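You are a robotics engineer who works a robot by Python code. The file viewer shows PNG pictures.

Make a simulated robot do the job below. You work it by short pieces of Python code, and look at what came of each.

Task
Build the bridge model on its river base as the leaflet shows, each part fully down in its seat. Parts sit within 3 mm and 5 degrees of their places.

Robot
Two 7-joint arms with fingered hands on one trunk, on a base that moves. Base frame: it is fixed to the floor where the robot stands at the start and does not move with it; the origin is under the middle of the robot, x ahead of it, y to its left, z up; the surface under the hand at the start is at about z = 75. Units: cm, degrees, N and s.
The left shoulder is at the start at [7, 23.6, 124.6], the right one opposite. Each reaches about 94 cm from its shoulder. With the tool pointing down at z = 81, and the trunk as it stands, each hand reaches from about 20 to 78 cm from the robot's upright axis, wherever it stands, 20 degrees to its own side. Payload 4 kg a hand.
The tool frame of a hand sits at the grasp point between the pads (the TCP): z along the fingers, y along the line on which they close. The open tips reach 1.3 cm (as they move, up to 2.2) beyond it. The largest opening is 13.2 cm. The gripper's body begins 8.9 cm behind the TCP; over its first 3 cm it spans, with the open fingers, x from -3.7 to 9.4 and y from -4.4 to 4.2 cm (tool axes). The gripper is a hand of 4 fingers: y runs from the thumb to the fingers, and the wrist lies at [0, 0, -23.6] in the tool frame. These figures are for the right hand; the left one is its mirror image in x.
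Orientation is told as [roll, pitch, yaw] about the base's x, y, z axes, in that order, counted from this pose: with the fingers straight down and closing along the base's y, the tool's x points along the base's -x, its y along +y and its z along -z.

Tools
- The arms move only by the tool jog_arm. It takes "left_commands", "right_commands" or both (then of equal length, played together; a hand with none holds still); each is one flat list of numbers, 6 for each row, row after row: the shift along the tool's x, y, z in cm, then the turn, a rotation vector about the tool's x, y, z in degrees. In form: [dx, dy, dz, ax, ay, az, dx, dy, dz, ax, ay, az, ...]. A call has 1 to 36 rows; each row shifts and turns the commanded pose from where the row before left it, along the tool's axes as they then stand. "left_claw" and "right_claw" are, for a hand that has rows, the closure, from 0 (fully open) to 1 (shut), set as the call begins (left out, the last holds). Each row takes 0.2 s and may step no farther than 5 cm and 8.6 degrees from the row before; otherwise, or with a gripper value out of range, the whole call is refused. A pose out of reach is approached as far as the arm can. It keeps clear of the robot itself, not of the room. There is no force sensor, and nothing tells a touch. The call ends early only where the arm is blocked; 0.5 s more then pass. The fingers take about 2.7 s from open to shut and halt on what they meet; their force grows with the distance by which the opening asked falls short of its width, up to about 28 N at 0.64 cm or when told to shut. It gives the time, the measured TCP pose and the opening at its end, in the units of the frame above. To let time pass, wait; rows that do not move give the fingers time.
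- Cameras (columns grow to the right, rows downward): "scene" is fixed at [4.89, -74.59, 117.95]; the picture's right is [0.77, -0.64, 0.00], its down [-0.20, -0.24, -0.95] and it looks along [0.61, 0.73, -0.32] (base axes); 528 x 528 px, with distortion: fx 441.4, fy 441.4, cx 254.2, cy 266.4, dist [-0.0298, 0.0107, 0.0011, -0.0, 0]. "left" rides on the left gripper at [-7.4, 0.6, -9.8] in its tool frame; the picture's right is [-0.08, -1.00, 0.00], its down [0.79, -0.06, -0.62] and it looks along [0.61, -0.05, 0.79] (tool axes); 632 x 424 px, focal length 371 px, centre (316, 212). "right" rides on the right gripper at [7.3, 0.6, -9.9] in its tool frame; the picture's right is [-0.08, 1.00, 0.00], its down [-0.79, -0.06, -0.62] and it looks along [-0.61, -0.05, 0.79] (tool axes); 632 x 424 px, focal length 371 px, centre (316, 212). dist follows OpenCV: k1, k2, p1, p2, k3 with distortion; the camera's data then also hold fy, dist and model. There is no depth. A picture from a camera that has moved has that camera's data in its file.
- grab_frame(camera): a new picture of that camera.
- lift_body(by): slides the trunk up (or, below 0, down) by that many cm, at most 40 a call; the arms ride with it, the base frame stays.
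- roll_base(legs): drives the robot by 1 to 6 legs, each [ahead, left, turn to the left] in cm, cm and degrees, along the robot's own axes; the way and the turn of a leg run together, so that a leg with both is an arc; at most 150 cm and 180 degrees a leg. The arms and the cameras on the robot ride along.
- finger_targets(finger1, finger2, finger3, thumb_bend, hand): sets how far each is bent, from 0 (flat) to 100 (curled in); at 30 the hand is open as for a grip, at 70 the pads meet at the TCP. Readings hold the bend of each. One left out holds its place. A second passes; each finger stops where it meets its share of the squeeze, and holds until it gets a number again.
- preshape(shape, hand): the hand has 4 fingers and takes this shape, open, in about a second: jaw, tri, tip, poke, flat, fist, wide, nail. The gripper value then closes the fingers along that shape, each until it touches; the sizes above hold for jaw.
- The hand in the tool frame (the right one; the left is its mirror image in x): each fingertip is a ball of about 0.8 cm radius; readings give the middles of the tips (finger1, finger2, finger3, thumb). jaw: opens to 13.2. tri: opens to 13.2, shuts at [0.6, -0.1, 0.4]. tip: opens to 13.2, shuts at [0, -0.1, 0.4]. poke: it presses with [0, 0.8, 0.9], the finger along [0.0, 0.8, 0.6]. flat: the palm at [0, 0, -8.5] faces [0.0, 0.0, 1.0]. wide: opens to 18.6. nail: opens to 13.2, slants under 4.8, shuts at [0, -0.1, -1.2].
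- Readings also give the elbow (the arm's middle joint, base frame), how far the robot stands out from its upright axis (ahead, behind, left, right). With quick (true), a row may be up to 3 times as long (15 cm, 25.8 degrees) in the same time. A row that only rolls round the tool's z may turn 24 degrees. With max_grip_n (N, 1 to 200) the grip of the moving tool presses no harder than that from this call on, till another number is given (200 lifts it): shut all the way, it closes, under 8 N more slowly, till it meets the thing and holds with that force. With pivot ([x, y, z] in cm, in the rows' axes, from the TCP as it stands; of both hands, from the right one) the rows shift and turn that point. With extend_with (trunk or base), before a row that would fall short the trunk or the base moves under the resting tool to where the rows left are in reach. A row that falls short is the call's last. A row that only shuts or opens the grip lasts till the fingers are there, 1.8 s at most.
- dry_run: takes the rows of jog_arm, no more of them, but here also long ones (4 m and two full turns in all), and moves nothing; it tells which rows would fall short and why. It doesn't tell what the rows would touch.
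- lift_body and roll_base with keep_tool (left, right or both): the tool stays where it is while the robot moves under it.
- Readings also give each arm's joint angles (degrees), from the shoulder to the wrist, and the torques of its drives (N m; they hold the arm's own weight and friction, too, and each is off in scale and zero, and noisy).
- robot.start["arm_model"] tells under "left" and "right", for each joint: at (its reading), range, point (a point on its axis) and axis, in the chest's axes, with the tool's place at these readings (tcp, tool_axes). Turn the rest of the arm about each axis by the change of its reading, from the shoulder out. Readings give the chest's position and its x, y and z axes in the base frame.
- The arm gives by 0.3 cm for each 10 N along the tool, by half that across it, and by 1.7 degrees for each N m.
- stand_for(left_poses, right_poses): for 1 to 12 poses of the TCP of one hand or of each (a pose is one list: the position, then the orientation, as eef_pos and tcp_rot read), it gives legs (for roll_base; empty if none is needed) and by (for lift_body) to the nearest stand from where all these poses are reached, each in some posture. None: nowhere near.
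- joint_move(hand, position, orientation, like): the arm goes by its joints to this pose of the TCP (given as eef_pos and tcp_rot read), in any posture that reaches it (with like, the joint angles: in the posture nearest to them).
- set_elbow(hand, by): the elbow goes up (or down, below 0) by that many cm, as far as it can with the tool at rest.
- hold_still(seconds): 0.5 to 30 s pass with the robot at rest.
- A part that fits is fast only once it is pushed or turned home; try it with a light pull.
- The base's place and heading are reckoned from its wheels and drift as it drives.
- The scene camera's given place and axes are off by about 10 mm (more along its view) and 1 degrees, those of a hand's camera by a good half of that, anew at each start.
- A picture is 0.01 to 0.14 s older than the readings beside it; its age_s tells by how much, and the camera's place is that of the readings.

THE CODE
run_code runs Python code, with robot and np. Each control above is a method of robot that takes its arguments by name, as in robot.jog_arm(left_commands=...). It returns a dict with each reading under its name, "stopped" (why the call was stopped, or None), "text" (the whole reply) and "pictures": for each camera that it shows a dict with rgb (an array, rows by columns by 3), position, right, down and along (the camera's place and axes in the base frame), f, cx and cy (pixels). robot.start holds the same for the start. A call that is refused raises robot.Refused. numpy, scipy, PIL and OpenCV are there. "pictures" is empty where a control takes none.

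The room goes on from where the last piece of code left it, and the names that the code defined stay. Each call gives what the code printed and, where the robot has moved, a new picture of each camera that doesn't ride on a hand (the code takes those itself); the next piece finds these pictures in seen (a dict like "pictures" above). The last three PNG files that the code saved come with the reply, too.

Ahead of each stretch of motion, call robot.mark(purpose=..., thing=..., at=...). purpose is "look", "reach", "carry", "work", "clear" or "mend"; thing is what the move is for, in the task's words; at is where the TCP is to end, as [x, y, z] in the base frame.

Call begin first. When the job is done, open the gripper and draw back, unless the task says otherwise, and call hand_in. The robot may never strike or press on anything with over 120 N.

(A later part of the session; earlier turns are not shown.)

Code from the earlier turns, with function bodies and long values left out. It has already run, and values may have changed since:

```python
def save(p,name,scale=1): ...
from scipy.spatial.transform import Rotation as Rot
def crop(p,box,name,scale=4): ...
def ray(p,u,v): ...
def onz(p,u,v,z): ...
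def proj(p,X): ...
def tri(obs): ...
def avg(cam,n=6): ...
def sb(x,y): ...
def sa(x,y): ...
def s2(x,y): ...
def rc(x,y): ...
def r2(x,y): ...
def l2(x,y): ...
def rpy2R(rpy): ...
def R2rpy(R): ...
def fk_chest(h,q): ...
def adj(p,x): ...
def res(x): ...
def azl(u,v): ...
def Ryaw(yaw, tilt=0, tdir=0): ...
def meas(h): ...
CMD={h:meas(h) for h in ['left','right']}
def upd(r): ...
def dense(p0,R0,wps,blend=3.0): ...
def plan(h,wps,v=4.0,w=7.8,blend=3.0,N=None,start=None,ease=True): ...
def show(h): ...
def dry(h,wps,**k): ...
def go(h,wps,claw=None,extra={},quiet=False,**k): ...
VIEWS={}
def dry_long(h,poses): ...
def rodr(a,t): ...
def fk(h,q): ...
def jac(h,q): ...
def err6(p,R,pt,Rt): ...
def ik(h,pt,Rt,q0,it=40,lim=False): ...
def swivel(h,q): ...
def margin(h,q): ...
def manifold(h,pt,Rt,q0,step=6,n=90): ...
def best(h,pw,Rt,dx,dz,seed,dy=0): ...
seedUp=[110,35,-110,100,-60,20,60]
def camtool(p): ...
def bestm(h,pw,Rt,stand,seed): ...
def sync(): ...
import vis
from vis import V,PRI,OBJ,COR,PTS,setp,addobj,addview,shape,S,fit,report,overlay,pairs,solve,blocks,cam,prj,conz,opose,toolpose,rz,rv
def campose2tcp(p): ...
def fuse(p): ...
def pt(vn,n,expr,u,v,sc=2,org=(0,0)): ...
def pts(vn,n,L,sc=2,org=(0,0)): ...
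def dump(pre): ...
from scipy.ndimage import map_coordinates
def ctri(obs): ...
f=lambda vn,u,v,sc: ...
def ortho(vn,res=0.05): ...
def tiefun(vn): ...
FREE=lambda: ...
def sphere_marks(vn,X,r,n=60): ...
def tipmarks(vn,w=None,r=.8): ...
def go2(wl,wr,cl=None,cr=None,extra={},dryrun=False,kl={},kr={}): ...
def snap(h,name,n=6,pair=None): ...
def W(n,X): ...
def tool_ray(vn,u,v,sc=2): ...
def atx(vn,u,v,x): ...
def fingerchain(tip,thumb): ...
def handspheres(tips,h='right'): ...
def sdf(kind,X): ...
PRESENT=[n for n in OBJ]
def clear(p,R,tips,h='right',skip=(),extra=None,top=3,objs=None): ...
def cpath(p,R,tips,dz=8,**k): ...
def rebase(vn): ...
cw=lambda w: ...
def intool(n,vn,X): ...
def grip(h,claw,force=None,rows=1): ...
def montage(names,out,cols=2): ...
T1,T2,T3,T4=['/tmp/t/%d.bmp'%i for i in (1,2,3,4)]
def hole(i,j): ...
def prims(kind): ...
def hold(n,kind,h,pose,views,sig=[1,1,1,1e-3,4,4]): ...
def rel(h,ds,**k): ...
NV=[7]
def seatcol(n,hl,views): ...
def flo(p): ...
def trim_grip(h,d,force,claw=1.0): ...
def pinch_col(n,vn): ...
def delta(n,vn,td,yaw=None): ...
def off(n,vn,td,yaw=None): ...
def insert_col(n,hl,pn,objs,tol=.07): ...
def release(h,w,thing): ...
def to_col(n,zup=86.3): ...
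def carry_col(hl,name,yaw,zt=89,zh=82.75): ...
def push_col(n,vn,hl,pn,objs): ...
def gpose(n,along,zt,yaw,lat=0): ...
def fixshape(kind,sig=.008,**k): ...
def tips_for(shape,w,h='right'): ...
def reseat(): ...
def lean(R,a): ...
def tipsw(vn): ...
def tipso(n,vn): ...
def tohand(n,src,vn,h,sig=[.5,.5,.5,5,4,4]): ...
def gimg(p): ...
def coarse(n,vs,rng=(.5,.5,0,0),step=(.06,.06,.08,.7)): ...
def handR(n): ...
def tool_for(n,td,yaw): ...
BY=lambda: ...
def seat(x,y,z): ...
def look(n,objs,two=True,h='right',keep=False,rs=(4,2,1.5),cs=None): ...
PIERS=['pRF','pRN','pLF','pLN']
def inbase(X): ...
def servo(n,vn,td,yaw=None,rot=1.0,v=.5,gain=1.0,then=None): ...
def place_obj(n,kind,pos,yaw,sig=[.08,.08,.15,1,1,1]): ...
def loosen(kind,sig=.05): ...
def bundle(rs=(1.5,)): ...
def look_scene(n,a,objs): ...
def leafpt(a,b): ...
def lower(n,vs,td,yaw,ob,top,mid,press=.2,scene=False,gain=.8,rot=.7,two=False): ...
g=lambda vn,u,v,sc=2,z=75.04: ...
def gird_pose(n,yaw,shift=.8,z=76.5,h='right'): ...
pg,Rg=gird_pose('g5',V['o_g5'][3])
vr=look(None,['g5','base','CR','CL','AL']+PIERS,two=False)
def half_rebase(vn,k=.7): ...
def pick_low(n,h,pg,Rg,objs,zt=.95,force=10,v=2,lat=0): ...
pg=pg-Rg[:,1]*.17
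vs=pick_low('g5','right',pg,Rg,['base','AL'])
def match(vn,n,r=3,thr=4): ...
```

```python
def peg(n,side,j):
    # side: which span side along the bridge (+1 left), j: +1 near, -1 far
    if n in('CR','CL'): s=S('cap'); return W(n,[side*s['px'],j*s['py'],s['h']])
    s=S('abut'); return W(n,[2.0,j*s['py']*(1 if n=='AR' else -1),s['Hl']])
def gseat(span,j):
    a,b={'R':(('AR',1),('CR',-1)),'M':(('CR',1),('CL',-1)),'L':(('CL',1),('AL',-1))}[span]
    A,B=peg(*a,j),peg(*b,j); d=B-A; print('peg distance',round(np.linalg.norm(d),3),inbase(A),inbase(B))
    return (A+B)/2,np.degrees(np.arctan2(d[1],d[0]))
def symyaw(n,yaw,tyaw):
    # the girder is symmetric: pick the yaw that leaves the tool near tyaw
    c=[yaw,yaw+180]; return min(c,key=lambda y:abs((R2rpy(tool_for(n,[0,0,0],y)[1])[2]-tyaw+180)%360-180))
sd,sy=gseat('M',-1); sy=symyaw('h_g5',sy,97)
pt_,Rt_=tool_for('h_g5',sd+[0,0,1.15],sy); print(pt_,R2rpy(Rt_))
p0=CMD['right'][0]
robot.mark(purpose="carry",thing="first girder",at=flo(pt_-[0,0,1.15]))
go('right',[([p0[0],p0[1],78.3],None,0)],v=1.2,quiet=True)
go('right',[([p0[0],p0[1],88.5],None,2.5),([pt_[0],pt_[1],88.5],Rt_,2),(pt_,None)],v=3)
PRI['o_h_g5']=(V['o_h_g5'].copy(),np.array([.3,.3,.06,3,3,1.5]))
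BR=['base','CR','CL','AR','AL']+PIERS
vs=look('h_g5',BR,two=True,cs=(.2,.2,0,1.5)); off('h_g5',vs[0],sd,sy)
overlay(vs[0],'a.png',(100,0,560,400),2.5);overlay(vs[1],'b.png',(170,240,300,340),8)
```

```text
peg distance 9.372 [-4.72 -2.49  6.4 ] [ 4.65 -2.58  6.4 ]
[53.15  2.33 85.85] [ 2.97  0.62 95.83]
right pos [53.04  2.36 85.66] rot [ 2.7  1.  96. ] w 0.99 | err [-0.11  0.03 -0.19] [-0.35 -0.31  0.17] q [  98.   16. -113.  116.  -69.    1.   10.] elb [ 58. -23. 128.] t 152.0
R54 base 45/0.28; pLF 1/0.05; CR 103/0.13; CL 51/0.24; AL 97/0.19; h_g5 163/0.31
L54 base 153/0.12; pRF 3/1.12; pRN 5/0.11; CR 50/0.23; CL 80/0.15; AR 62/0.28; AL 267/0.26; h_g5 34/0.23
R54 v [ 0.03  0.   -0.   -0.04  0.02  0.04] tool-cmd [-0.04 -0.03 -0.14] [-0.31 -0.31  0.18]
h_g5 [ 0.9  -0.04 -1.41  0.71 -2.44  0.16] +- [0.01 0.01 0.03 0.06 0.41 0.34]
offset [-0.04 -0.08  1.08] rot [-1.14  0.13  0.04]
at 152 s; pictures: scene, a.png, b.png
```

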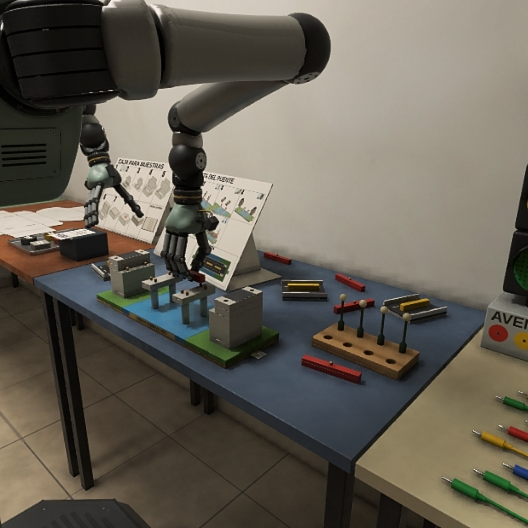

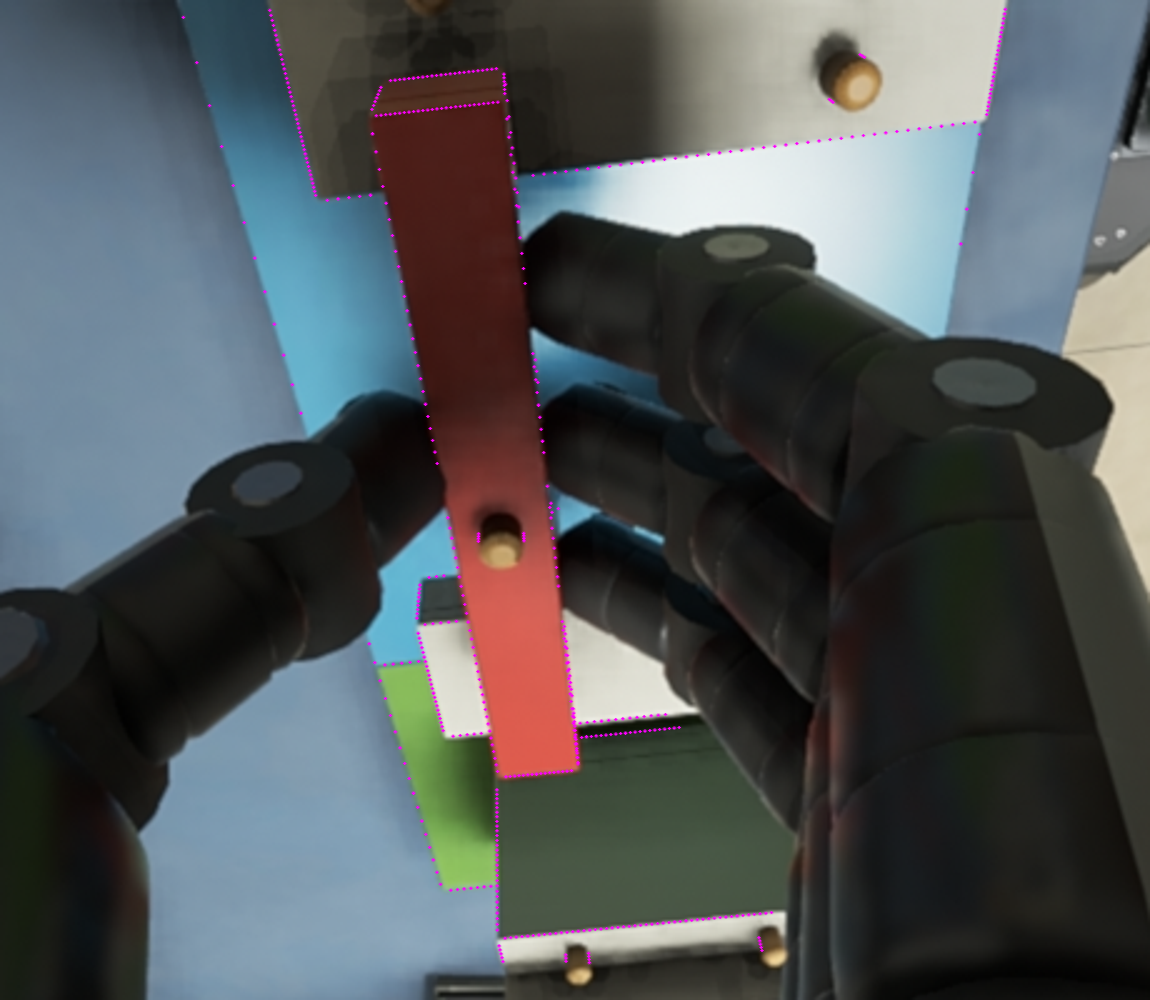

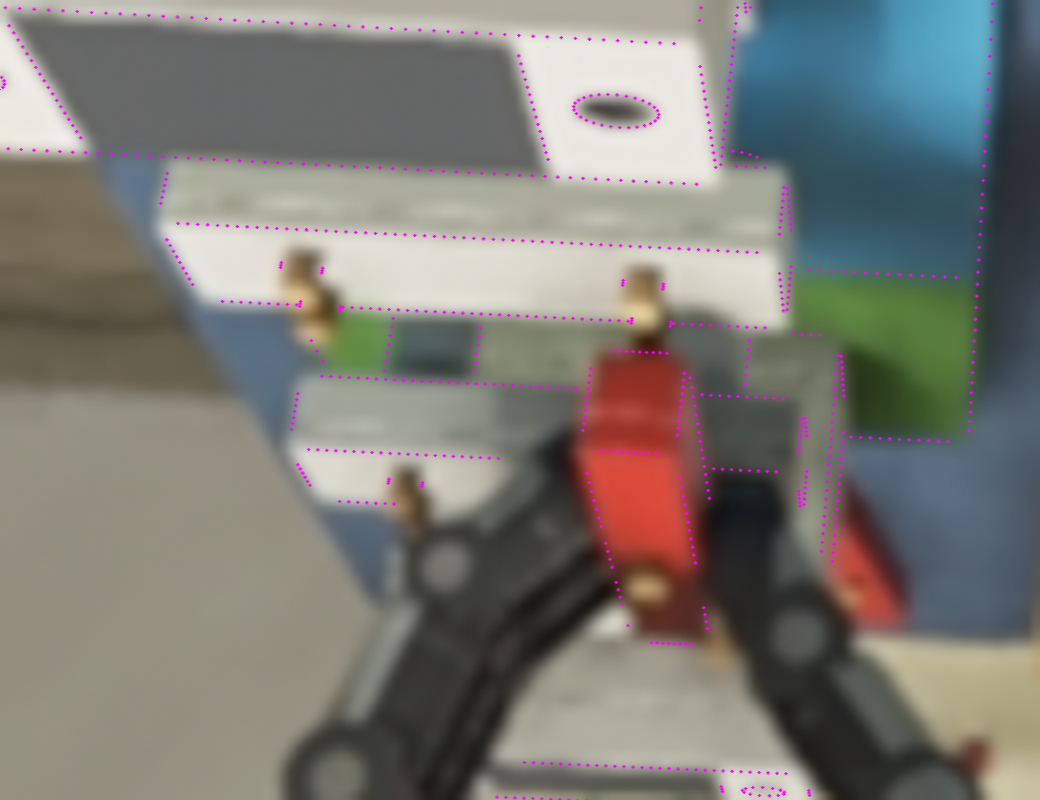

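```python
vs,ok=lower('h_g5',vs,sd,sy,BR,.8,.28,press=.15,rot=.8,two=True); print(ok)
overlay(vs[0],'a.png',(100,0,560,400),2)
```

```text
servo d [ 0.03  0.06 -0.28] rot [ 0.91 -0.11 -0.03]
R55 base 44/0.36; CR 113/0.22; CL 55/0.16; AL 69/0.16; h_g5 161/0.26
L55 base 152/0.12; pRF 2/0.57; pRN 5/0.30; CR 32/0.21; CL 75/0.20; AR 71/0.33; AL 268/0.23; h_g5 33/0.13
R55 v [-0.02 -0.   -0.01 -0.09 -0.05  0.02] tool-cmd [ 0.   -0.06 -0.12] [-0.27 -0.38  0.19]
h_g5 [ 0.89 -0.04 -1.34  0.25 -1.95  0.36] +- [0.02 0.01 0.03 0.05 0.44 0.29]
offset [ 0.04 -0.06  0.37] rot [-0.44  0.42 -0.43]
dtorque [-0.05  1.03 -0.57  0.17  0.02 -0.02 -0.03]
R56 base 44/0.28; CR 111/0.32; CL 60/0.16; AL 60/0.17; h_g5 176/0.33
L56 base 154/0.11; pRF 2/0.09; pRN 4/0.16; CR 29/0.22; CL 77/0.15; AR 75/0.25; AL 269/0.24; h_g5 30/0.20
R56 v [ 0.06 -0.01  0.05  0.01 -0.01  0.05] tool-cmd [-0.03 -0.05  0.08] [-0.2  -0.49  0.19]
h_g5 [ 0.88 -0.05 -1.31  0.15 -1.77  0.44] +- [0.02 0.01 0.03 0.06 0.46 0.28]
offset [ 0.02 -0.04  0.08] rot [-0.46  0.49 -0.53]
dtorque [-1.66  0.6  -1.55  0.41  0.    0.06  0.09]
True
at 154 s; pictures: scene, a.png
```

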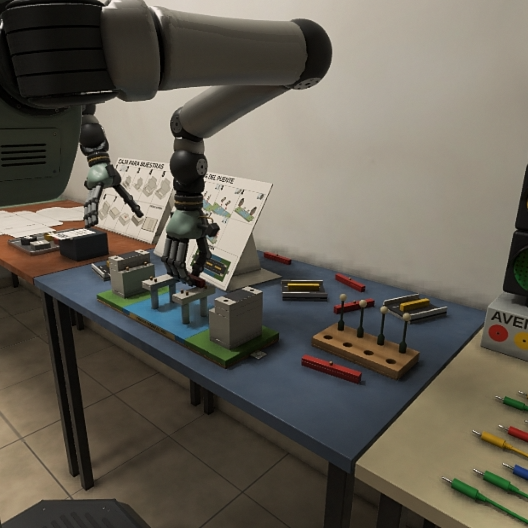

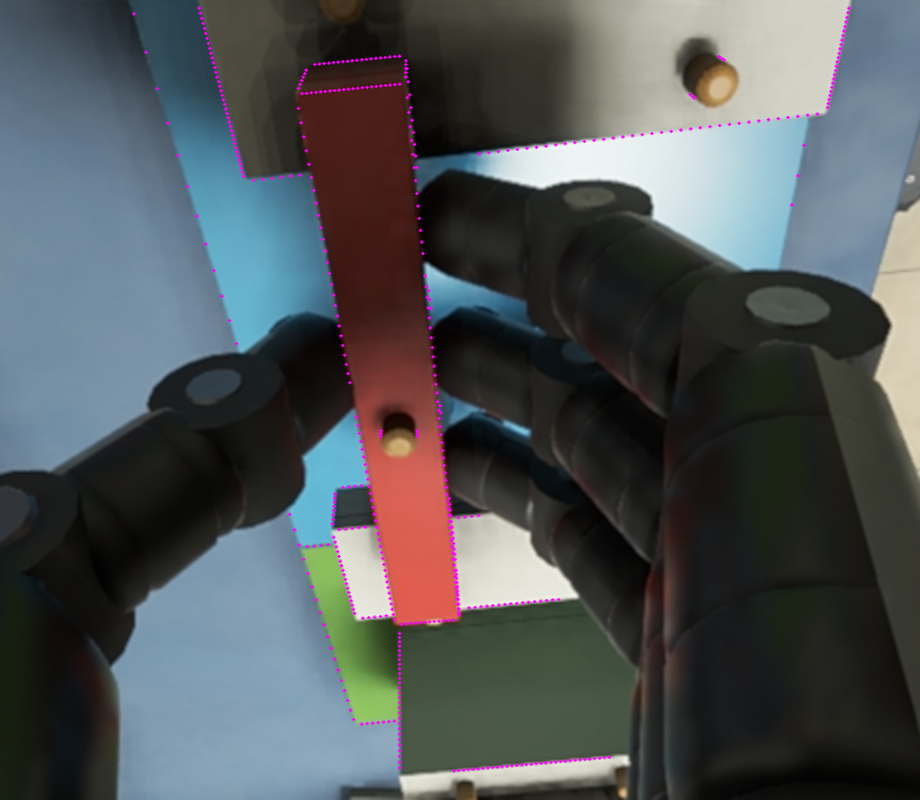

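```python
def set_down(hn,vs,n,kind,yaw=None):
    t,R=opose(hn,vs[0]); place_obj(n,kind,t,np.degrees(np.arctan2(R[1,0],R[0,0])),sig=[.08,.08,.15,1,1,1])
def check_left(objs,free):
    NV[0]+=1; a='L%db'%NV[0]; snap('left',a,8)
    for n in objs+free: OBJ[n]['views'].append(a)
    b='S%db'%NV[0]; snap('scene',b,10)
    return a
set_down('h_g5',vs,'GMF','girder')
release('right',2.4,'first girder')
pg,Rg=gird_pose('g1',V['o_g1'][3]); print(pg,cpath(pg,Rg,tips_for('jaw',2.4),dz=12,skip=['g1']))
robot.mark(purpose="reach",thing="second girder",at=flo(pg))
p0=CMD['right'][0]
go('right',[([p0[0],p0[1],89.5],None,0)],v=2.5,quiet=True)
vv=look(None,BR,two=True); OBJ['GMF']['views']=vv; fit(pairs(vv),['v_'+v for v in vv]+['o_GMF'],rs=(2,1.5)); report(pairs(vv,['GMF'])); print(inbase(W('GMF',[0,0,0])),V['o_GMF'],W('GMF',[0,0,0])-sd)
go('right',[([pg[0]-1,pg[1]+3,89.5],Rg,4),([pg[0],pg[1],85],None,2),([pg[0],pg[1],82],None)],v=3.5)
vr=look(None,['g1','base','AR','rack','l1','l2'],two=False); half_rebase(vr[0])
vs=pick_low('g1','right',pg,Rg,['base','AR','rack'])
```

```text
right pos [53.21  2.38 84.42] rot [ 2.4  0.  95.9] w 2.33 | err [ 0.03  0.01 -0.09] [-0.24 -0.4   0.1 ] q [  96.   16. -114.  116.  -67.   -2.    9.] elb [ 58. -23. 126.] t 155.3
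[[2.34, 1.98, 0.69], [-0.02, 2.08, 0.47], [-2.31, 2.01, 0.56], [-0.03, -2.05, 0.38]] [63.0, 63.0, 63.0, 63.0]
[ 59.73 -33.68  76.5 ] [('table', 0.13), ('rack', 1.52), ('l2', 5.55)]
R57 base 61/0.33; pLF 7/0.17; CR 79/0.17; CL 64/0.14; AL 182/0.32
L57 base 154/0.10; pRF 1/0.38; pRN 5/0.18; CR 83/0.19; CL 82/0.21; AR 78/0.47; AL 267/0.24
R57 v [-0.06 -0.03 -0.06 -0.   -0.04  0.11] tool-cmd [-0.05 -0.09 -0.06] [-0.24 -0.42  0.12]
R57 GMF 164/0.26
L57 GMF 38/0.14
[-0.07 -2.56  6.48] [53.07  3.21  8.24 96.27 -0.47  0.02] [ 0.03 -0.04  0.08]
right pos [ 59.74 -33.75  81.91] rot [ -0.1   0.3 106.3] w 2.32 | err [ 0.01 -0.07 -0.09] [-0.26 -0.18 -0.03] q [ 102.   73. -126.  114.  -66.   -6.  -61.] elb [ 41. -51. 125.] t 160.3
R58 base 38/0.33; g1 155/0.50; rack 38/0.07; l1 43/0.05; l2 25/0.15; AR 62/0.29
R58 v [-0.04 -0.04  0.04  0.04 -0.03  0.08] tool-cmd [ 0.03 -0.14 -0.04] [-0.23 -0.18 -0.03]
right pos [ 59.73 -33.54  76.52] rot [ -0.3   0.  106.3] w 2.32 | err [-0.    0.14  0.02] [ 0.08 -0.29 -0.03] q [  91.   70. -123.  108.  -59.  -10.  -64.] elb [ 42. -50. 123.] t 161.5
R59 g1 178/0.60; rack 49/0.09
R59 v [ 0.   -0.09 -0.01  0.01 -0.   -0.  ] tool-cmd [0.07 0.04 0.02] [ 0.13 -0.24 -0.04]
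[[-3.12  1.9   0.77]
 [-0.76  2.    0.99]
 [ 1.53  1.92  0.91]
 [-0.76 -2.13  1.1 ]]
right pos [ 59.73 -33.53  76.54] rot [ -0.3   0.  106.3] w 0.98 | err [-0.    0.15  0.04] [ 0.08 -0.29 -0.03] q [  91.   70. -123.  108.  -59.  -10.  -64.] elb [ 42. -50. 123.] t 162.8
[[2.34, 1.19, 0.5], [-0.03, 1.3, 0.46], [-2.3, 1.26, 0.56], [0.01, -1.52, 0.29]] [68.0, 67.0, 67.0, 67.0]
R60 rack 43/0.08
R60 v [ 0.01 -0.03 -0.04 -0.01  0.02 -0.04] tool-cmd [0.08 0.11 0.02] [ 0.11 -0.23 -0.08]
in hand from table [ 0.72  0.12 -1.48  0.08  0.25  0.04]
[ 0.8  -0.06 -1.48  1.71 -2.03 -0.01] [0.02 0.01 0.03 0.08 0.51 0.29]
R60 h_g1 164/0.47
[[-3.1   1.31  1.02]
 [-0.73  1.35  1.07]
 [ 1.54  1.24  0.97]
 [-0.86 -1.48  1.14]]
at 163 s; pictures: scene, a.png
```

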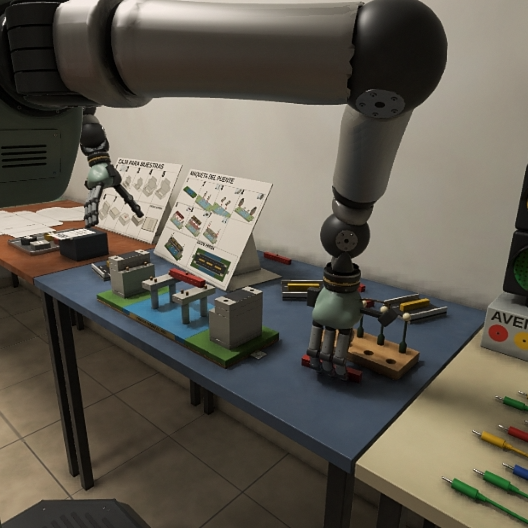

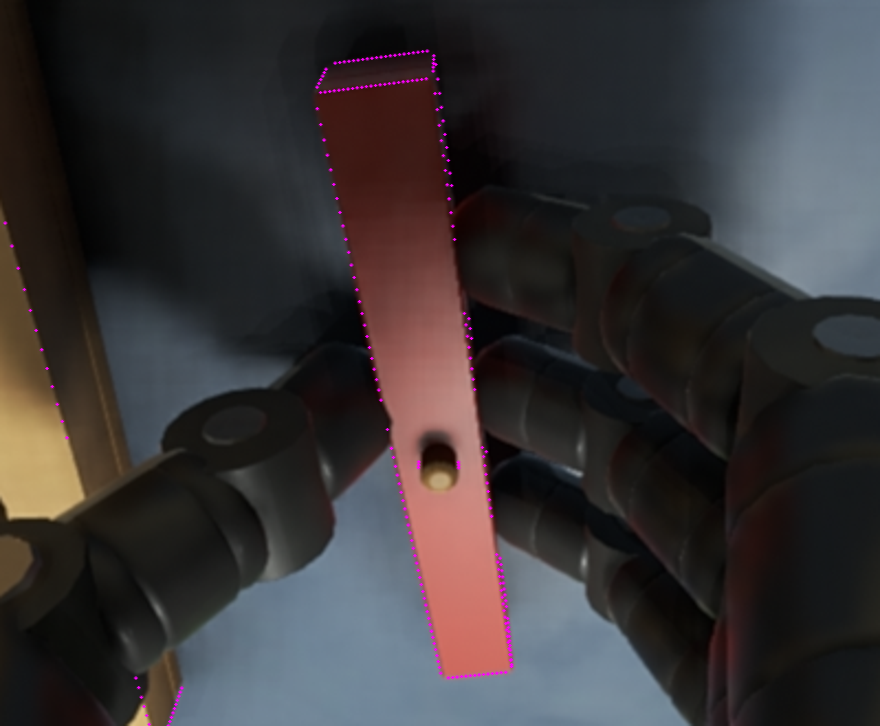

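```python
BR.append('GMF')
def carry_g(hn,span,j,name,zt=89,via=[],tyaw=97,two=True,v=3.5,objs=None):
    h=OBJ[hn]['hand']; sd,sy=gseat(span,j); sy=symyaw(hn,sy,tyaw)
    pt_,Rt_=tool_for(hn,sd+[0,0,1.15],sy); print(pt_,R2rpy(Rt_)); p0=CMD[h][0]
    w=[([p0[0],p0[1],zt],None,3)]+via+[([pt_[0],pt_[1],zt],Rt_,2),(pt_,None)]
    t=robot.dry_run(**{h+'_commands':plan(h,w,v=v)[0].ravel().tolist()})['text']; assert 'every row' in t,t
    robot.mark(purpose="carry",thing=name,at=flo(pt_-[0,0,1.15]))
    if p0[2]<78: go(h,[([p0[0],p0[1],78.3],None,0)],v=1.2,quiet=True)
    go(h,w,v=v)
    PRI['o_'+hn]=(V['o_'+hn].copy(),np.array([.3,.3,.08,3,3,1.5]))
    vs=look(hn,objs or BR,two=two,h=h,cs=(.2,.2,0,2.1)); e,r=off(hn,vs[0],sd,sy)
    overlay(vs[0],'a.png',(100,0,560,400),2)
    return vs,sd,sy,e,r
vs,sd,sy,e,r=carry_g('h_g1','M',1,'second girder',zt=89.5)
```

```text
peg distance 9.372 [-4.72  2.52  6.4 ] [4.65 2.43 6.41]
[48.13  1.82 85.84] [ 2.03  0.01 94.97]
right pos [48.09  1.93 85.99] rot [ 1.8  0.2 95. ] w 0.95 | err [-0.04  0.11  0.15] [-0.17 -0.25  0.03] q [  97.   15. -112.  125.  -69.   -4.   20.] elb [ 59. -22. 128.] t 167.3
R61 base 28/0.32; CR 93/0.16; CL 53/0.28; AL 158/0.16; GMF 149/0.19; h_g1 140/0.32
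L61 base 153/0.11; pRF 3/0.14; pRN 5/0.26; CR 30/0.14; CL 76/0.18; AR 91/0.38; AL 266/0.24; GMF 37/0.16; h_g1 35/0.20
R61 v [-0.02 -0.01  0.02 -0.04  0.    0.  ] tool-cmd [0.01 0.02 0.1 ] [-0.19 -0.22  0.  ]
h_g1 [ 0.8  -0.09 -1.37  1.06 -2.86 -0.45] +- [0.02 0.01 0.03 0.05 0.4  0.34]
offset [0.06 0.02 1.35] rot [ 0.33 -1.   -0.65]
at 167 s; pictures: scene, a.png
```

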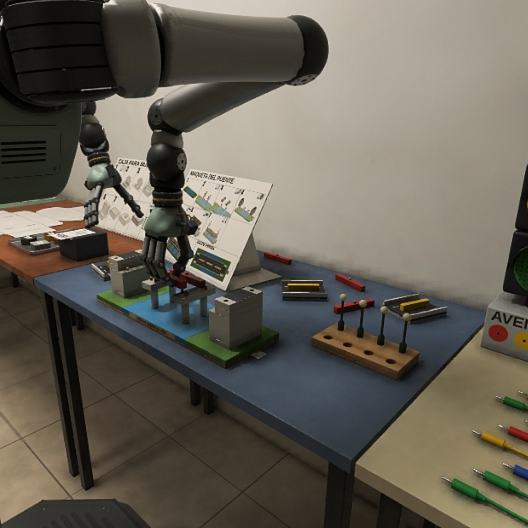

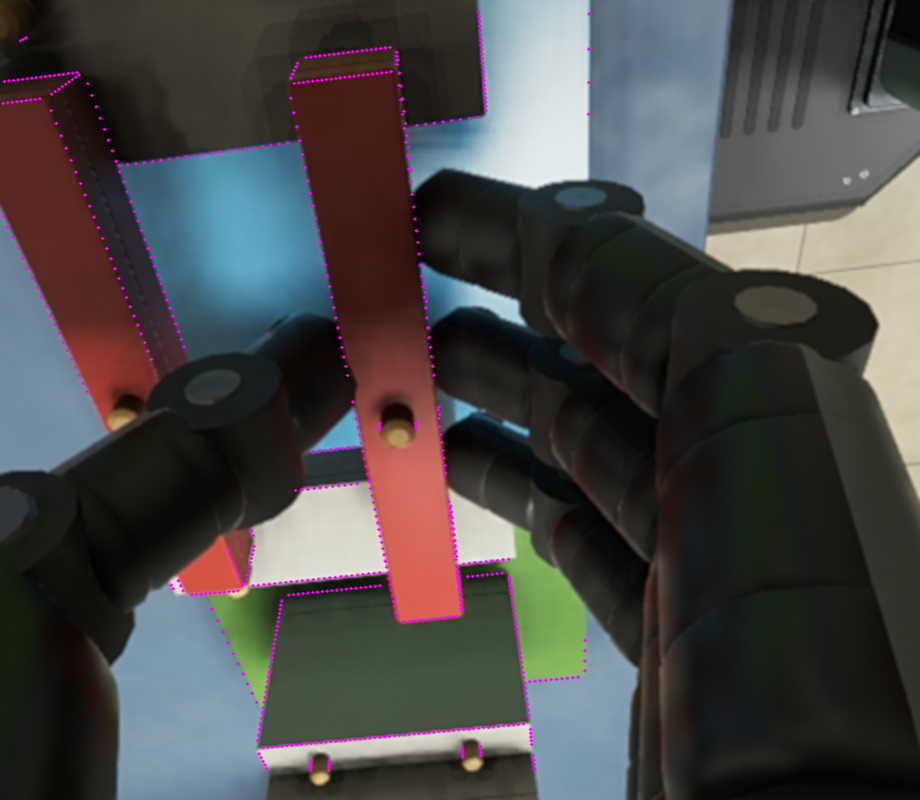

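```python
GB=lambda h,vn:(lambda R:R[:,0]*(1 if h=='right' else -1)*.04+[0,0,.07])(toolpose(vn)[1])
vs,ok=lower('h_g1',vs,sd+GB('right',vs[0]),sy,BR,.75,.22,press=.17,rot=.8,two=True); print(ok)
overlay(vs[1],'a.png',(170,240,300,340),7)
```

```text
servo d [-0.04 -0.05 -0.53] rot [-0.26  0.8   0.52]
R62 base 29/0.18; CR 112/0.32; CL 74/0.32; AL 93/0.22; GMF 153/0.33; h_g1 163/0.23
L62 base 151/0.13; pRF 3/0.44; pRN 4/0.47; CR 23/0.21; CL 71/0.18; AR 92/0.42; AL 267/0.25; GMF 35/0.18; h_g1 34/0.23
R62 v [-0.06  0.01  0.   -0.03 -0.01 -0.13] tool-cmd [-0.03  0.    0.04] [-0.01 -0.29 -0.06]
h_g1 [ 0.8  -0.09 -1.4   1.55 -1.86 -0.22] +- [0.01 0.01 0.02 0.07 0.49 0.23]
offset [-0.04  0.    0.14] rot [-0.08  0.71  0.3 ]
dtorque [ 0.28  0.7   0.11  0.17 -0.22  0.07  0.04]
R63 base 29/0.24; CR 95/0.25; CL 76/0.29; AL 78/0.31; GMF 161/0.26; h_g1 160/0.28
L63 base 152/0.13; pRF 3/0.37; pRN 3/0.22; CR 24/0.28; CL 72/0.18; AR 96/0.45; AL 268/0.25; GMF 32/0.09; h_g1 36/0.18
R63 v [ 0.02 -0.    0.04 -0.03 -0.01 -0.  ] tool-cmd [-0.01  0.02  0.16] [ 0.03 -0.31 -0.04]
h_g1 [ 0.79 -0.09 -1.34  1.62 -1.88  0.19] +- [0.01 0.01 0.02 0.07 0.48 0.22]
offset [-0.02  0.01  0.01] rot [-0.45  0.63  0.4 ]
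dtorque [-1.25  0.76 -1.27 -0.03 -0.02  0.12  0.07]
True
at 170 s; pictures: scene, a.png
```

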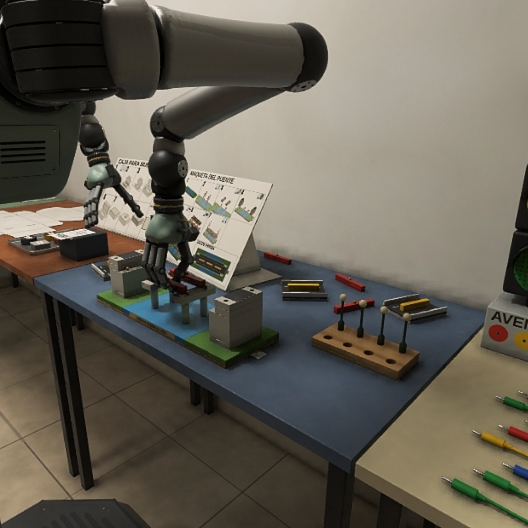

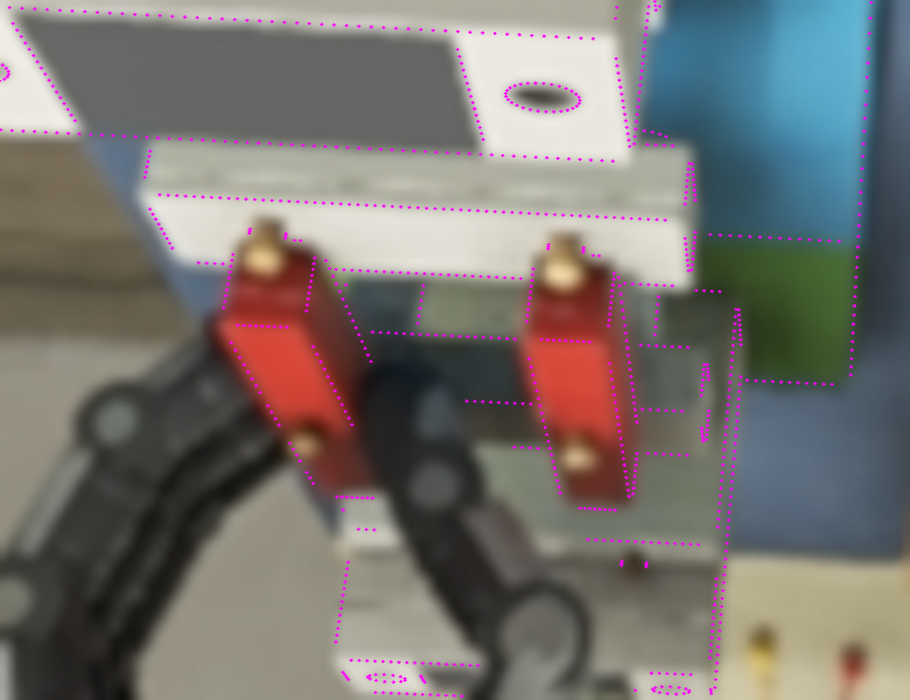

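```python
set_down('h_g1',vs,'GMN','girder'); BR.append('GMN')
release('right',2.4,'second girder')
t,R=toolpose(vs[0]); Rb=opose('base')[1]
print('fingers in the gap',cpath(t-Rb[:,1]*5,R,tips_for('jaw',2.2),skip=['GMF'],dz=3), 'thumb in gap',cpath(t,R,tips_for('jaw',2.4),skip=['GMN'],dz=3))
pg,Rg=gird_pose('g2',V['o_g2'][3]); print(pg,cpath(pg,Rg,tips_for('jaw',2.4),dz=12,skip=['g2']))
p0=CMD['right'][0]
wr=[([p0[0],p0[1],89.5],None,2.5),([pg[0],pg[1],87],Rg,3),([pg[0],pg[1],82],None)]
dry('right',wr+[(pg,None)])
print(bestm('right',pg,Rg,(14.04,1.59,6.9,0),seedUp))
```

```text
right pos [48.12  1.9  84.46] rot [ 2.6  0.3 95.6] w 2.36 | err [ 0.    0.12 -0.01] [-0.08 -0.27  0.11] q [  95.   15. -113.  124.  -68.   -6.   18.] elb [ 58. -22. 126.] t 171.3
[[2.3, 1.98, 0.57], [-0.03, 2.01, 0.57], [-2.3, 1.92, 0.54], [0.0, -2.2, 0.38]] [63.0, 63.0, 63.0, 63.0]
fingers in the gap [('GMN', 0.24), ('CR', 0.48), ('CL', 1.71)] thumb in gap [('CR', 0.49), ('GMF', 0.64), ('CL', 1.71)]
[ 84.08 -18.31  76.5 ] [('table', 0.13), ('dM', 1.95), ('dR', 5.91)]
20 every row is in reach
right fingertips at the last pose, as now bent (base frame): [[82.4, -15.7, 76.0], [84.6, -16.3, 76.1], [86.8, -16.9, 76.1], [83.5, -20.3, 76.2]]
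(np.float64(22.98582227279887), array([  83.42,   18.17, -122.43,   41.94,  -61.01,   20.35,   52.64]))
at 171 s; pictures: scene
```

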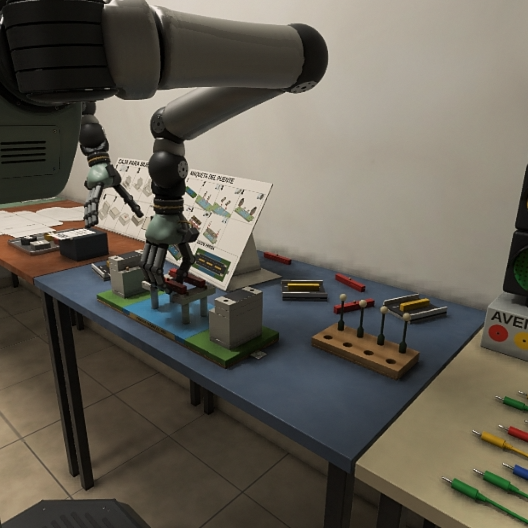

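```python
seedL=[105,35,-115,100,-65,10,0]
def stand_s(s,lat=0,dz=0,hd=6.9): 
    a=np.radians(6.9); return (14.04+(s-14.1)*np.cos(a)-lat*np.sin(a),1.59+(s-14.1)*np.sin(a)+lat*np.cos(a),hd,dz)
KR=dict(g3=([96.8,-8.7,76.5],Ryaw(78)),dR=([93.5,-28.2,77.7],Ryaw(-15)),Rn=([49.5,-9,84.5],Ryaw(97)),Rf=([54.4,-8.5,84.5],Ryaw(97)),RnHi=([49.5,-9,90],Ryaw(97)),DR=([52,-8.7,87.5],Ryaw(97)),DM=([50.6,2.2,87.5],Ryaw(97)))
KL=dict(g4=([94,20.8,76.5],Ryaw(92)),g4r=([94,19.3,76.5],Ryaw(272)),g4hi=([93,20.8,108],Ryaw(92)),Ln=([46.5,14.3,84.5],Ryaw(97)),Lf=([51.4,15,84.5],Ryaw(97)),Lnr=([46.5,14.3,84.5],Ryaw(277)),dL=([51.7,41.7,77.7],Ryaw(85)),DL=([49,14.6,87.5],Ryaw(97)))
print(list(KR),list(KL))
for s in (25,28,31):
    for dz in (-12,-6,0,6,12):
        st=stand_s(s,0,dz); print(s,dz,[round(bestm('right',p,R,st,seedUp)[0]) for p,R in KR.values()],[round(bestm('left',p,R,st,seedL)[0]) for p,R in KL.values()])
```

```text
['g3', 'dR', 'Rn', 'Rf', 'RnHi', 'DR', 'DM'] ['g4', 'g4r', 'g4hi', 'Ln', 'Lf', 'Lnr', 'dL', 'DL']
25 -12 [16, 17, -16, -9, -17, -13, -1] [7, 5, -13, -10, -4, -47, 3, -8]
25 -6 [19, 19, -12, -5, -16, -11, 1] [-1, -3, -11, -7, 0, -50, 9, -6]
25 0 [9, 24, -6, 1, -12, -6, 5] [-16, -18, -1, -1, 6, -48, 16, -1]
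25 6 [-14, 26, 3, 9, -5, 1, 11] [-99, -99, 9, 7, 13, -37, 24, 6]
25 12 [-99, 8, 13, 17, 4, 10, 19] [-99, -99, 13, 17, 20, -22, 33, 14]
28 -12 [18, 16, -20, -13, -21, -17, -5] [18, 17, -11, -14, -8, -51, -2, -11]
28 -6 [21, 20, -16, -10, -20, -15, -3] [20, 19, 5, -10, -5, -54, 4, -9]
28 0 [23, 25, -9, -4, -15, -10, 2] [15, 12, 12, -4, 2, -57, 12, -5]
28 6 [21, 27, 0, 5, -9, -3, 8] [-9, -12, 14, 5, 9, -46, 20, 3]
28 12 [-14, 29, 10, 14, 1, 7, 16] [-99, -99, 17, 14, 18, -30, 30, 11]
31 -12 [20, 16, -24, -18, -25, -22, -8] [20, 19, 3, -16, -11, -57, -99, -15]
31 -6 [22, 21, -19, -14, -24, -19, -6] [20, 22, 11, -13, -8, -59, 0, -13]
31 0 [23, 25, -12, -7, -18, -13, -1] [22, 22, 14, -6, -2, -65, 8, -8]
31 6 [25, 27, -3, 2, -11, -6, 6] [19, 17, 17, 2, 6, -56, 17, 0]
31 12 [22, 30, 8, 12, -2, 4, 14] [-10, -14, 19, 12, 16, -38, 26, 9]
at 171 s; pictures: none, as the robot has not moved
```

```python
robot.mark(purpose="reach",thing="third girder",at=flo(pg))
go('right',[([p0[0],p0[1],87],None,0)],v=1.5,quiet=True)
go('right',wr)
vr=look(None,['g2','dM','dR','g3'],two=False); half_rebase(vr[0]); overlay(vr[0],'b.png',None,1.6)
vs=pick_low('g2','right',pg,Rg,['dM','dR','g3'])
```

```text
right pos [ 84.03 -18.22  82.06] rot [  0.    0.1 -14.8] w 2.33 | err [-0.05  0.09  0.06] [0.03 0.1  0.09] q [  88.   23. -113.   48.  -70.   14.   50.] elb [ 58. -27. 122.] t 176.3
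R64 g2 144/0.18; g3 2/0.20; dR 373/0.20; dM 172/0.21
R64 v [-0.01 -0.04 -0.03  0.01  0.02  0.02] tool-cmd [-0.02  0.09  0.04] [0.05 0.02 0.1 ]
right pos [ 84.1  -18.25  76.62] rot [  0.    0.1 -14.8] w 2.33 | err [0.02 0.06 0.12] [0.03 0.1  0.09] q [  83.   19. -118.   42.  -64.   17.   50.] elb [ 58. -25. 119.] t 177.6
R65 g2 198/0.32; dR 206/0.54; dM 92/0.21
R65 v [ 0.04 -0.03  0.08 -0.05  0.03 -0.01] tool-cmd [0.05 0.01 0.16] [0.   0.05 0.07]
[[-3.05  2.    1.05]
 [-0.74  2.07  1.06]
 [ 1.55  1.95  1.07]
 [-0.75 -2.17  1.24]]
right pos [ 84.1  -18.16  76.52] rot [  0.1   0.  -14.8] w 0.8 | err [0.02 0.15 0.13] [ 0.1  -0.03  0.09] q [  83.   19. -118.   41.  -64.   17.   50.] elb [ 58. -25. 119.] t 178.5
[[2.34, 1.17, 0.57], [0.02, 1.23, 0.55], [-2.29, 1.2, 0.65], [-0.02, -1.69, 0.49]] [67.0, 67.0, 67.0, 66.0]
R66 dR 178/0.38; dM 92/0.21
R66 v [ 0.   -0.03  0.06 -0.02  0.03  0.06] tool-cmd [0.06 0.12 0.19] [ 0.1  -0.07  0.14]
in hand from table [ 0.77 -0.14 -1.54 -0.14 -0.12  0.04]
[ 0.78 -0.18 -1.54  0.32  0.11  0.08] [0.01 0.01 0.02 0.06 0.39 0.17]
R66 h_g2 196/0.29
[[-3.11  1.37  0.96]
 [-0.79  1.42  0.98]
 [ 1.52  1.38  0.89]
 [-0.77 -1.5   1.05]]
at 178 s; pictures: scene, b.png, a.png
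```

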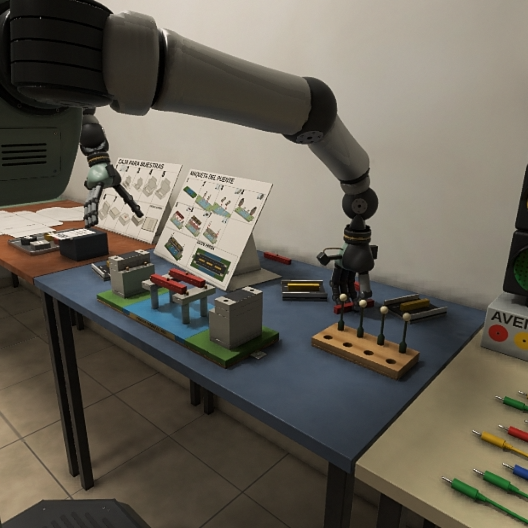

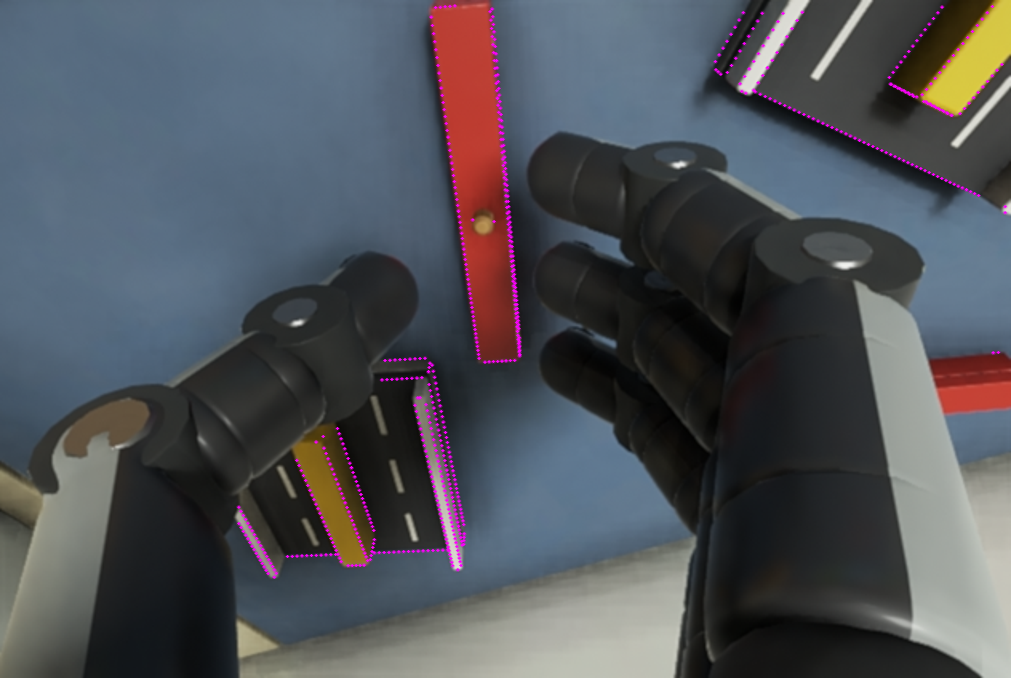

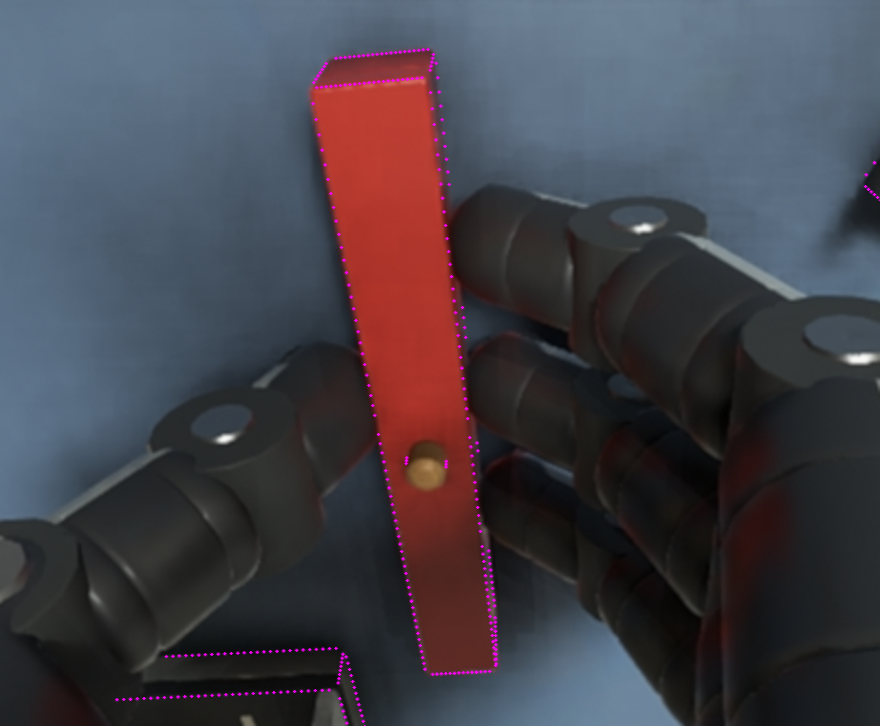

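```python
bundle(); dump(('o_A','o_C','o_GM'))
def carry_g(hn,span,j,name,zt=90,via=[],tyaw=97,two=True,v=3.5,objs=None,hz=1.95):
    h=OBJ[hn]['hand']; sd,sy=gseat(span,j); sy=symyaw(hn,sy,tyaw); axb=opose('base')[1][:,0]*{'R':1,'L':-1,'M':0}[span]
    pt_,Rt_=tool_for(hn,sd+axb*.3+[0,0,hz],sy); print(pt_,R2rpy(Rt_)); p0=CMD[h][0]
    w=([([p0[0],p0[1],zt],None,3)] if p0[2]<zt-1 else [])+via+[([pt_[0],pt_[1],zt],Rt_,1.5),(pt_,None)]
    t=robot.dry_run(**{h+'_commands':plan(h,w,v=v)[0].ravel().tolist()})['text']; assert 'every row' in t,t
    robot.mark(purpose="carry",thing=name,at=flo(pt_-[0,0,hz]))
    if p0[2]<78: go(h,[([p0[0],p0[1],78.3],None,0)],v=1.2,quiet=True)
    go(h,w,v=v)
    PRI['o_'+hn]=(V['o_'+hn].copy(),np.array([.3,.3,.08,3,3,1.5]))
    vs=look(hn,objs or BR,two=two,h=h,cs=(.2,.2,0,2.1)); e,r=off(hn,vs[0],sd,sy)
    overlay(vs[0],'a.png',(100,0,560,400),2)
    return vs,sd,sy,e,r
vs,sd,sy,e,r=carry_g('h_g2','R',-1,'third girder',zt=90.5)
```

```text
bundle 17
o_CR [51.2  -2.52  6.81 97.21 -0.41  0.03] +-[0.01 0.01 0.01 0.04 0.1  0.05]
o_CL [49.91  8.38  6.82 97.31 -0.53 -0.05] +-[0.01 0.01 0.01 0.06 0.1  0.06]
o_AR [ 52.8  -14.55   1.82  96.99  -0.35  -0.02] +-[0.02 0.04 0.01 0.22 0.23 0.13]
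o_AL [ 48.32  20.55   1.82 277.38   0.32   0.1 ] +-[0.01 0.02 0.01 0.06 0.09 0.04]
o_GMF [53.07  3.22  8.24 96.32 -0.34  0.07] +-[0.01 0.01 0.01 0.05 0.09 0.23]
o_GMN [48.06  2.59  8.24 97.08  0.    0.  ] +-None
peg distance 9.31 [-15.63  -2.57   6.4 ] [-6.32 -2.49  6.4 ]
[54.29 -8.11 86.68] [-0.11 -0.08 97.36]
right pos [54.24 -7.95 86.85] rot [-0.2 -0.2 97.4] w 0.9 | err [-0.05  0.16  0.17] [ 0.13 -0.08  0.03] q [ 103.   34. -120.  128.  -66.   -5.    0.] elb [ 56. -34. 130.] t 185.2
R67 base 91/0.19; pLF 16/0.24; pLN 12/0.21; CR 33/0.21; CL 96/0.17; AR 110/0.20; AL 4/0.34; GMF 84/0.26; GMN 62/0.20; h_g2 171/0.46
L67 base 150/0.10; pRF 3/0.44; pRN 3/0.07; CR 42/0.25; CL 72/0.21; AR 68/0.47; AL 268/0.21; GMF 37/0.31; GMN 51/0.17; h_g2 27/0.23
R67 v [-0.01 -0.02 -0.09 -0.05  0.02  0.04] tool-cmd [0.04 0.08 0.05] [ 0.02 -0.03  0.15]
h_g2 [ 0.79 -0.13 -1.4   0.57 -0.56 -0.34] +- [0.02 0.01 0.03 0.06 0.33 0.28]
offset [-0.06  0.38  2.13] rot [ 0.53 -0.64  0.39]
at 185 s; pictures: scene, a.png
```

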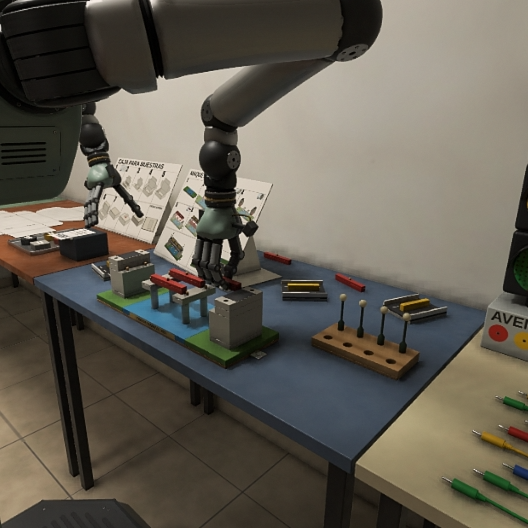

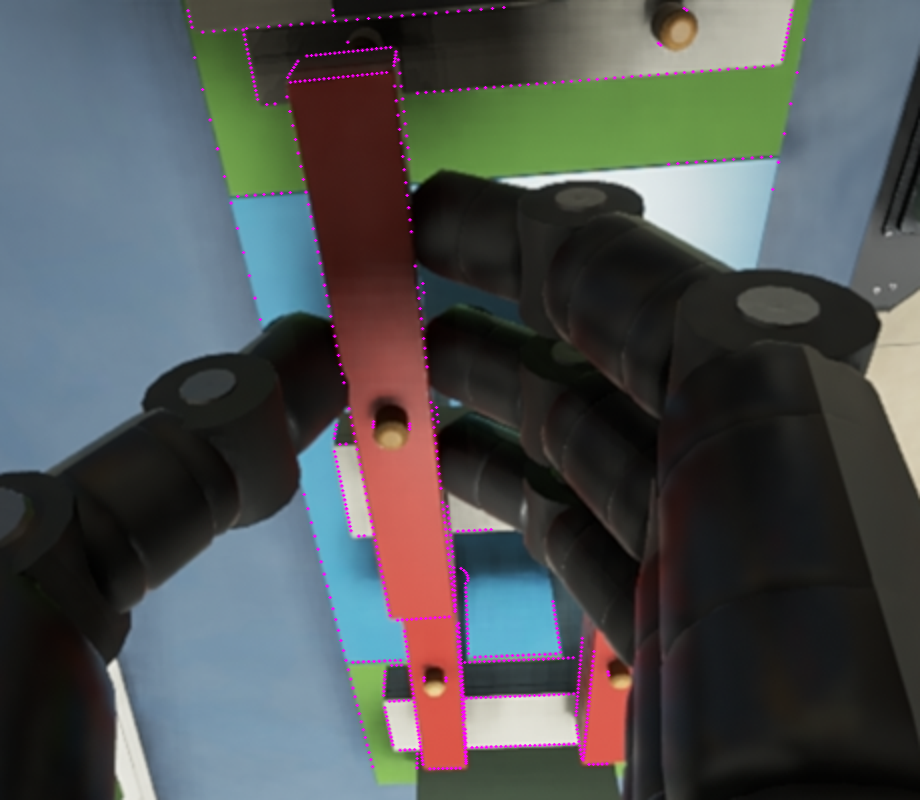

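```python
def refit(vs,hn,names):
    prs=list(dict.fromkeys(pairs(vs)+pairs(None,names))); fit(prs,['v_'+v for v in vs]+(['o_'+hn] if hn else [])+['o_'+n for n in names],rs=(2,1.5))
    for n in names: print(n,inbase(W(n,[0,0,0])),V['o_'+n][3:])
refit(vs,'h_g2',['AR','CR','GMF','GMN'])
sd,sy=gseat('R',-1); sy=symyaw('h_g2',sy,97); sdb=sd+GB('right',vs[0]); e,r=off('h_g2',vs[0],sdb,sy)
def gaps(hn,vn):
    t,R=opose(hn,vn); E=sorted([inbase(t+R@[s*5.4,0,0])[0] for s in(-1,1)]); print('ends along the bridge',np.round(E,2))
gaps('h_g2',vs[0]); print('step',inbase(W('AR',[S('abut')['xs'],-2.5,7]))[0],'GMF end',inbase(W('GMF',[-5.4,0,1]))[0])
servo('h_g2',vs[0],sdb+[0,0,1.7],sy,rot=.8,gain=.9,v=.3)
vs=look('h_g2',BR,two=False); e,r=off('h_g2',vs[0],sdb,sy); gaps('h_g2',vs[0])
```

```text
AR [-17.69  -0.04   0.05] [97.15 -0.2   0.03]
CR [-5.53  0.01  5.05] [97.21 -0.41  0.03]
GMF [-0.05 -2.56  6.47] [96.38 -0.29  0.2 ]
GMN [-0.03  2.48  6.47] [97.02 -0.24 -0.75]
peg distance 9.354 [-15.67  -2.55   6.4 ] [-6.32 -2.49  6.4 ]
offset [-0.06  0.4   2.07] rot [ 0.62 -0.65  0.47]
ends along the bridge [-16.03  -5.24]
step -16.532624484346986 GMF end -5.449681146053014
servo d [ 0.05 -0.36 -0.37] rot [-0.5   0.52 -0.38]
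R68 base 89/0.16; pLF 17/0.28; pLN 16/0.20; CR 41/0.15; CL 91/0.25; AR 154/0.18; GMF 71/0.31; GMN 54/0.09; h_g2 143/0.32
R68 v [-0.01 -0.03 -0.03  0.11 -0.01 -0.06] tool-cmd [ 0.08 -0.02  0.02] [ 0.07 -0.17  0.05]
h_g2 [ 0.86 -0.1  -1.5   1.01  0.62 -1.13] +- [0.03 0.01 0.04 0.07 0.34 0.36]
offset [0.   0.05 1.57] rot [0.71 1.   0.44]
ends along the bridge [-16.39  -5.59]
at 186 s; pictures: scene
```

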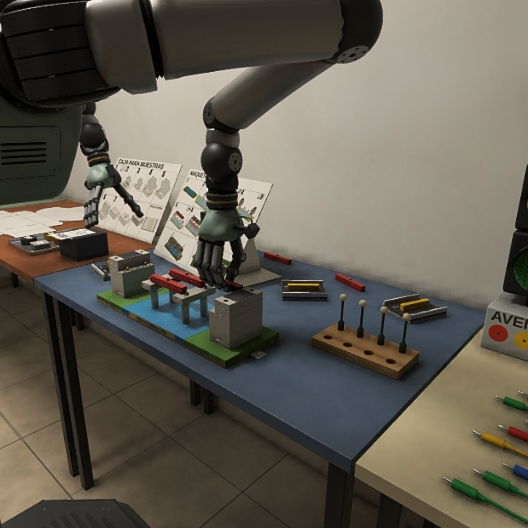

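```python
servo('h_g2',vs[0],sdb+[0,0,.8],sy,rot=.5,gain=.6,v=.3)
vs=look('h_g2',BR,two=True); e,r=off('h_g2',vs[0],sdb,sy); gaps('h_g2',vs[0])
overlay(vs[0],'a.png',(150,0,450,400),2.4)
if np.hypot(*e[:2])<.12 and e[2]<1.0 and abs(r[0])<1.8:
    vs,ok=lower('h_g2',vs,sdb,sy,BR,.65,.22,press=.17,rot=.6,two=True); print(ok)
    overlay(vs[0],'b.png',(150,0,450,400),2.4)
```

```text
servo d [-0.   -0.03 -0.77] rot [-0.36 -0.5  -0.22]
R69 base 82/0.18; pLF 18/0.21; pLN 18/0.33; CR 48/0.10; CL 65/0.31; AR 168/0.18; GMF 64/0.28; GMN 48/0.10; h_g2 152/0.29
L69 base 150/0.12; pRF 3/0.46; pRN 3/0.10; CR 43/0.23; CL 72/0.24; AR 65/0.49; AL 267/0.21; GMF 37/0.28; GMN 51/0.12; h_g2 20/0.15
R69 v [-0.03  0.1   0.09  0.09  0.   -0.02] tool-cmd [0.04 0.05 0.02] [0.04 0.   0.3 ]
h_g2 [ 0.85 -0.13 -1.46  0.68 -0.09 -0.66] +- [0.02 0.01 0.03 0.07 0.33 0.34]
offset [-0.03  0.09  0.85] rot [-0.06 -0.08  0.14]
ends along the bridge [-16.34  -5.54]
servo d [ 0.02 -0.07 -0.2 ] rot [ 0.03  0.05 -0.08]
R70 base 77/0.15; pLF 19/0.12; pLN 19/0.44; CR 51/0.27; CL 62/0.31; AR 176/0.18; GMF 77/0.35; GMN 46/0.13; h_g2 144/0.24
L70 base 150/0.11; pRF 3/0.52; pRN 3/0.03; CR 40/0.20; CL 71/0.22; AR 58/0.34; AL 267/0.21; GMF 34/0.26; GMN 52/0.12; h_g2 17/0.13
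R70 v [-0.07  0.04 -0.08  0.1  -0.03  0.01] tool-cmd [0.05 0.12 0.13] [-0.06 -0.18  0.43]
h_g2 [ 0.76 -0.15 -1.44  0.85 -0.57  3.01] +- [0.06 0.01 0.04 0.07 0.36 0.41]
offset [ 0.05 -0.    0.34] rot [-3.7  -1.14  0.36]
dtorque [-1.27 -0.48 -1.09  0.41 -0.67  0.23  0.05]
NOT ENTERED
False
at 188 s; pictures: scene, a.png, b.png
```

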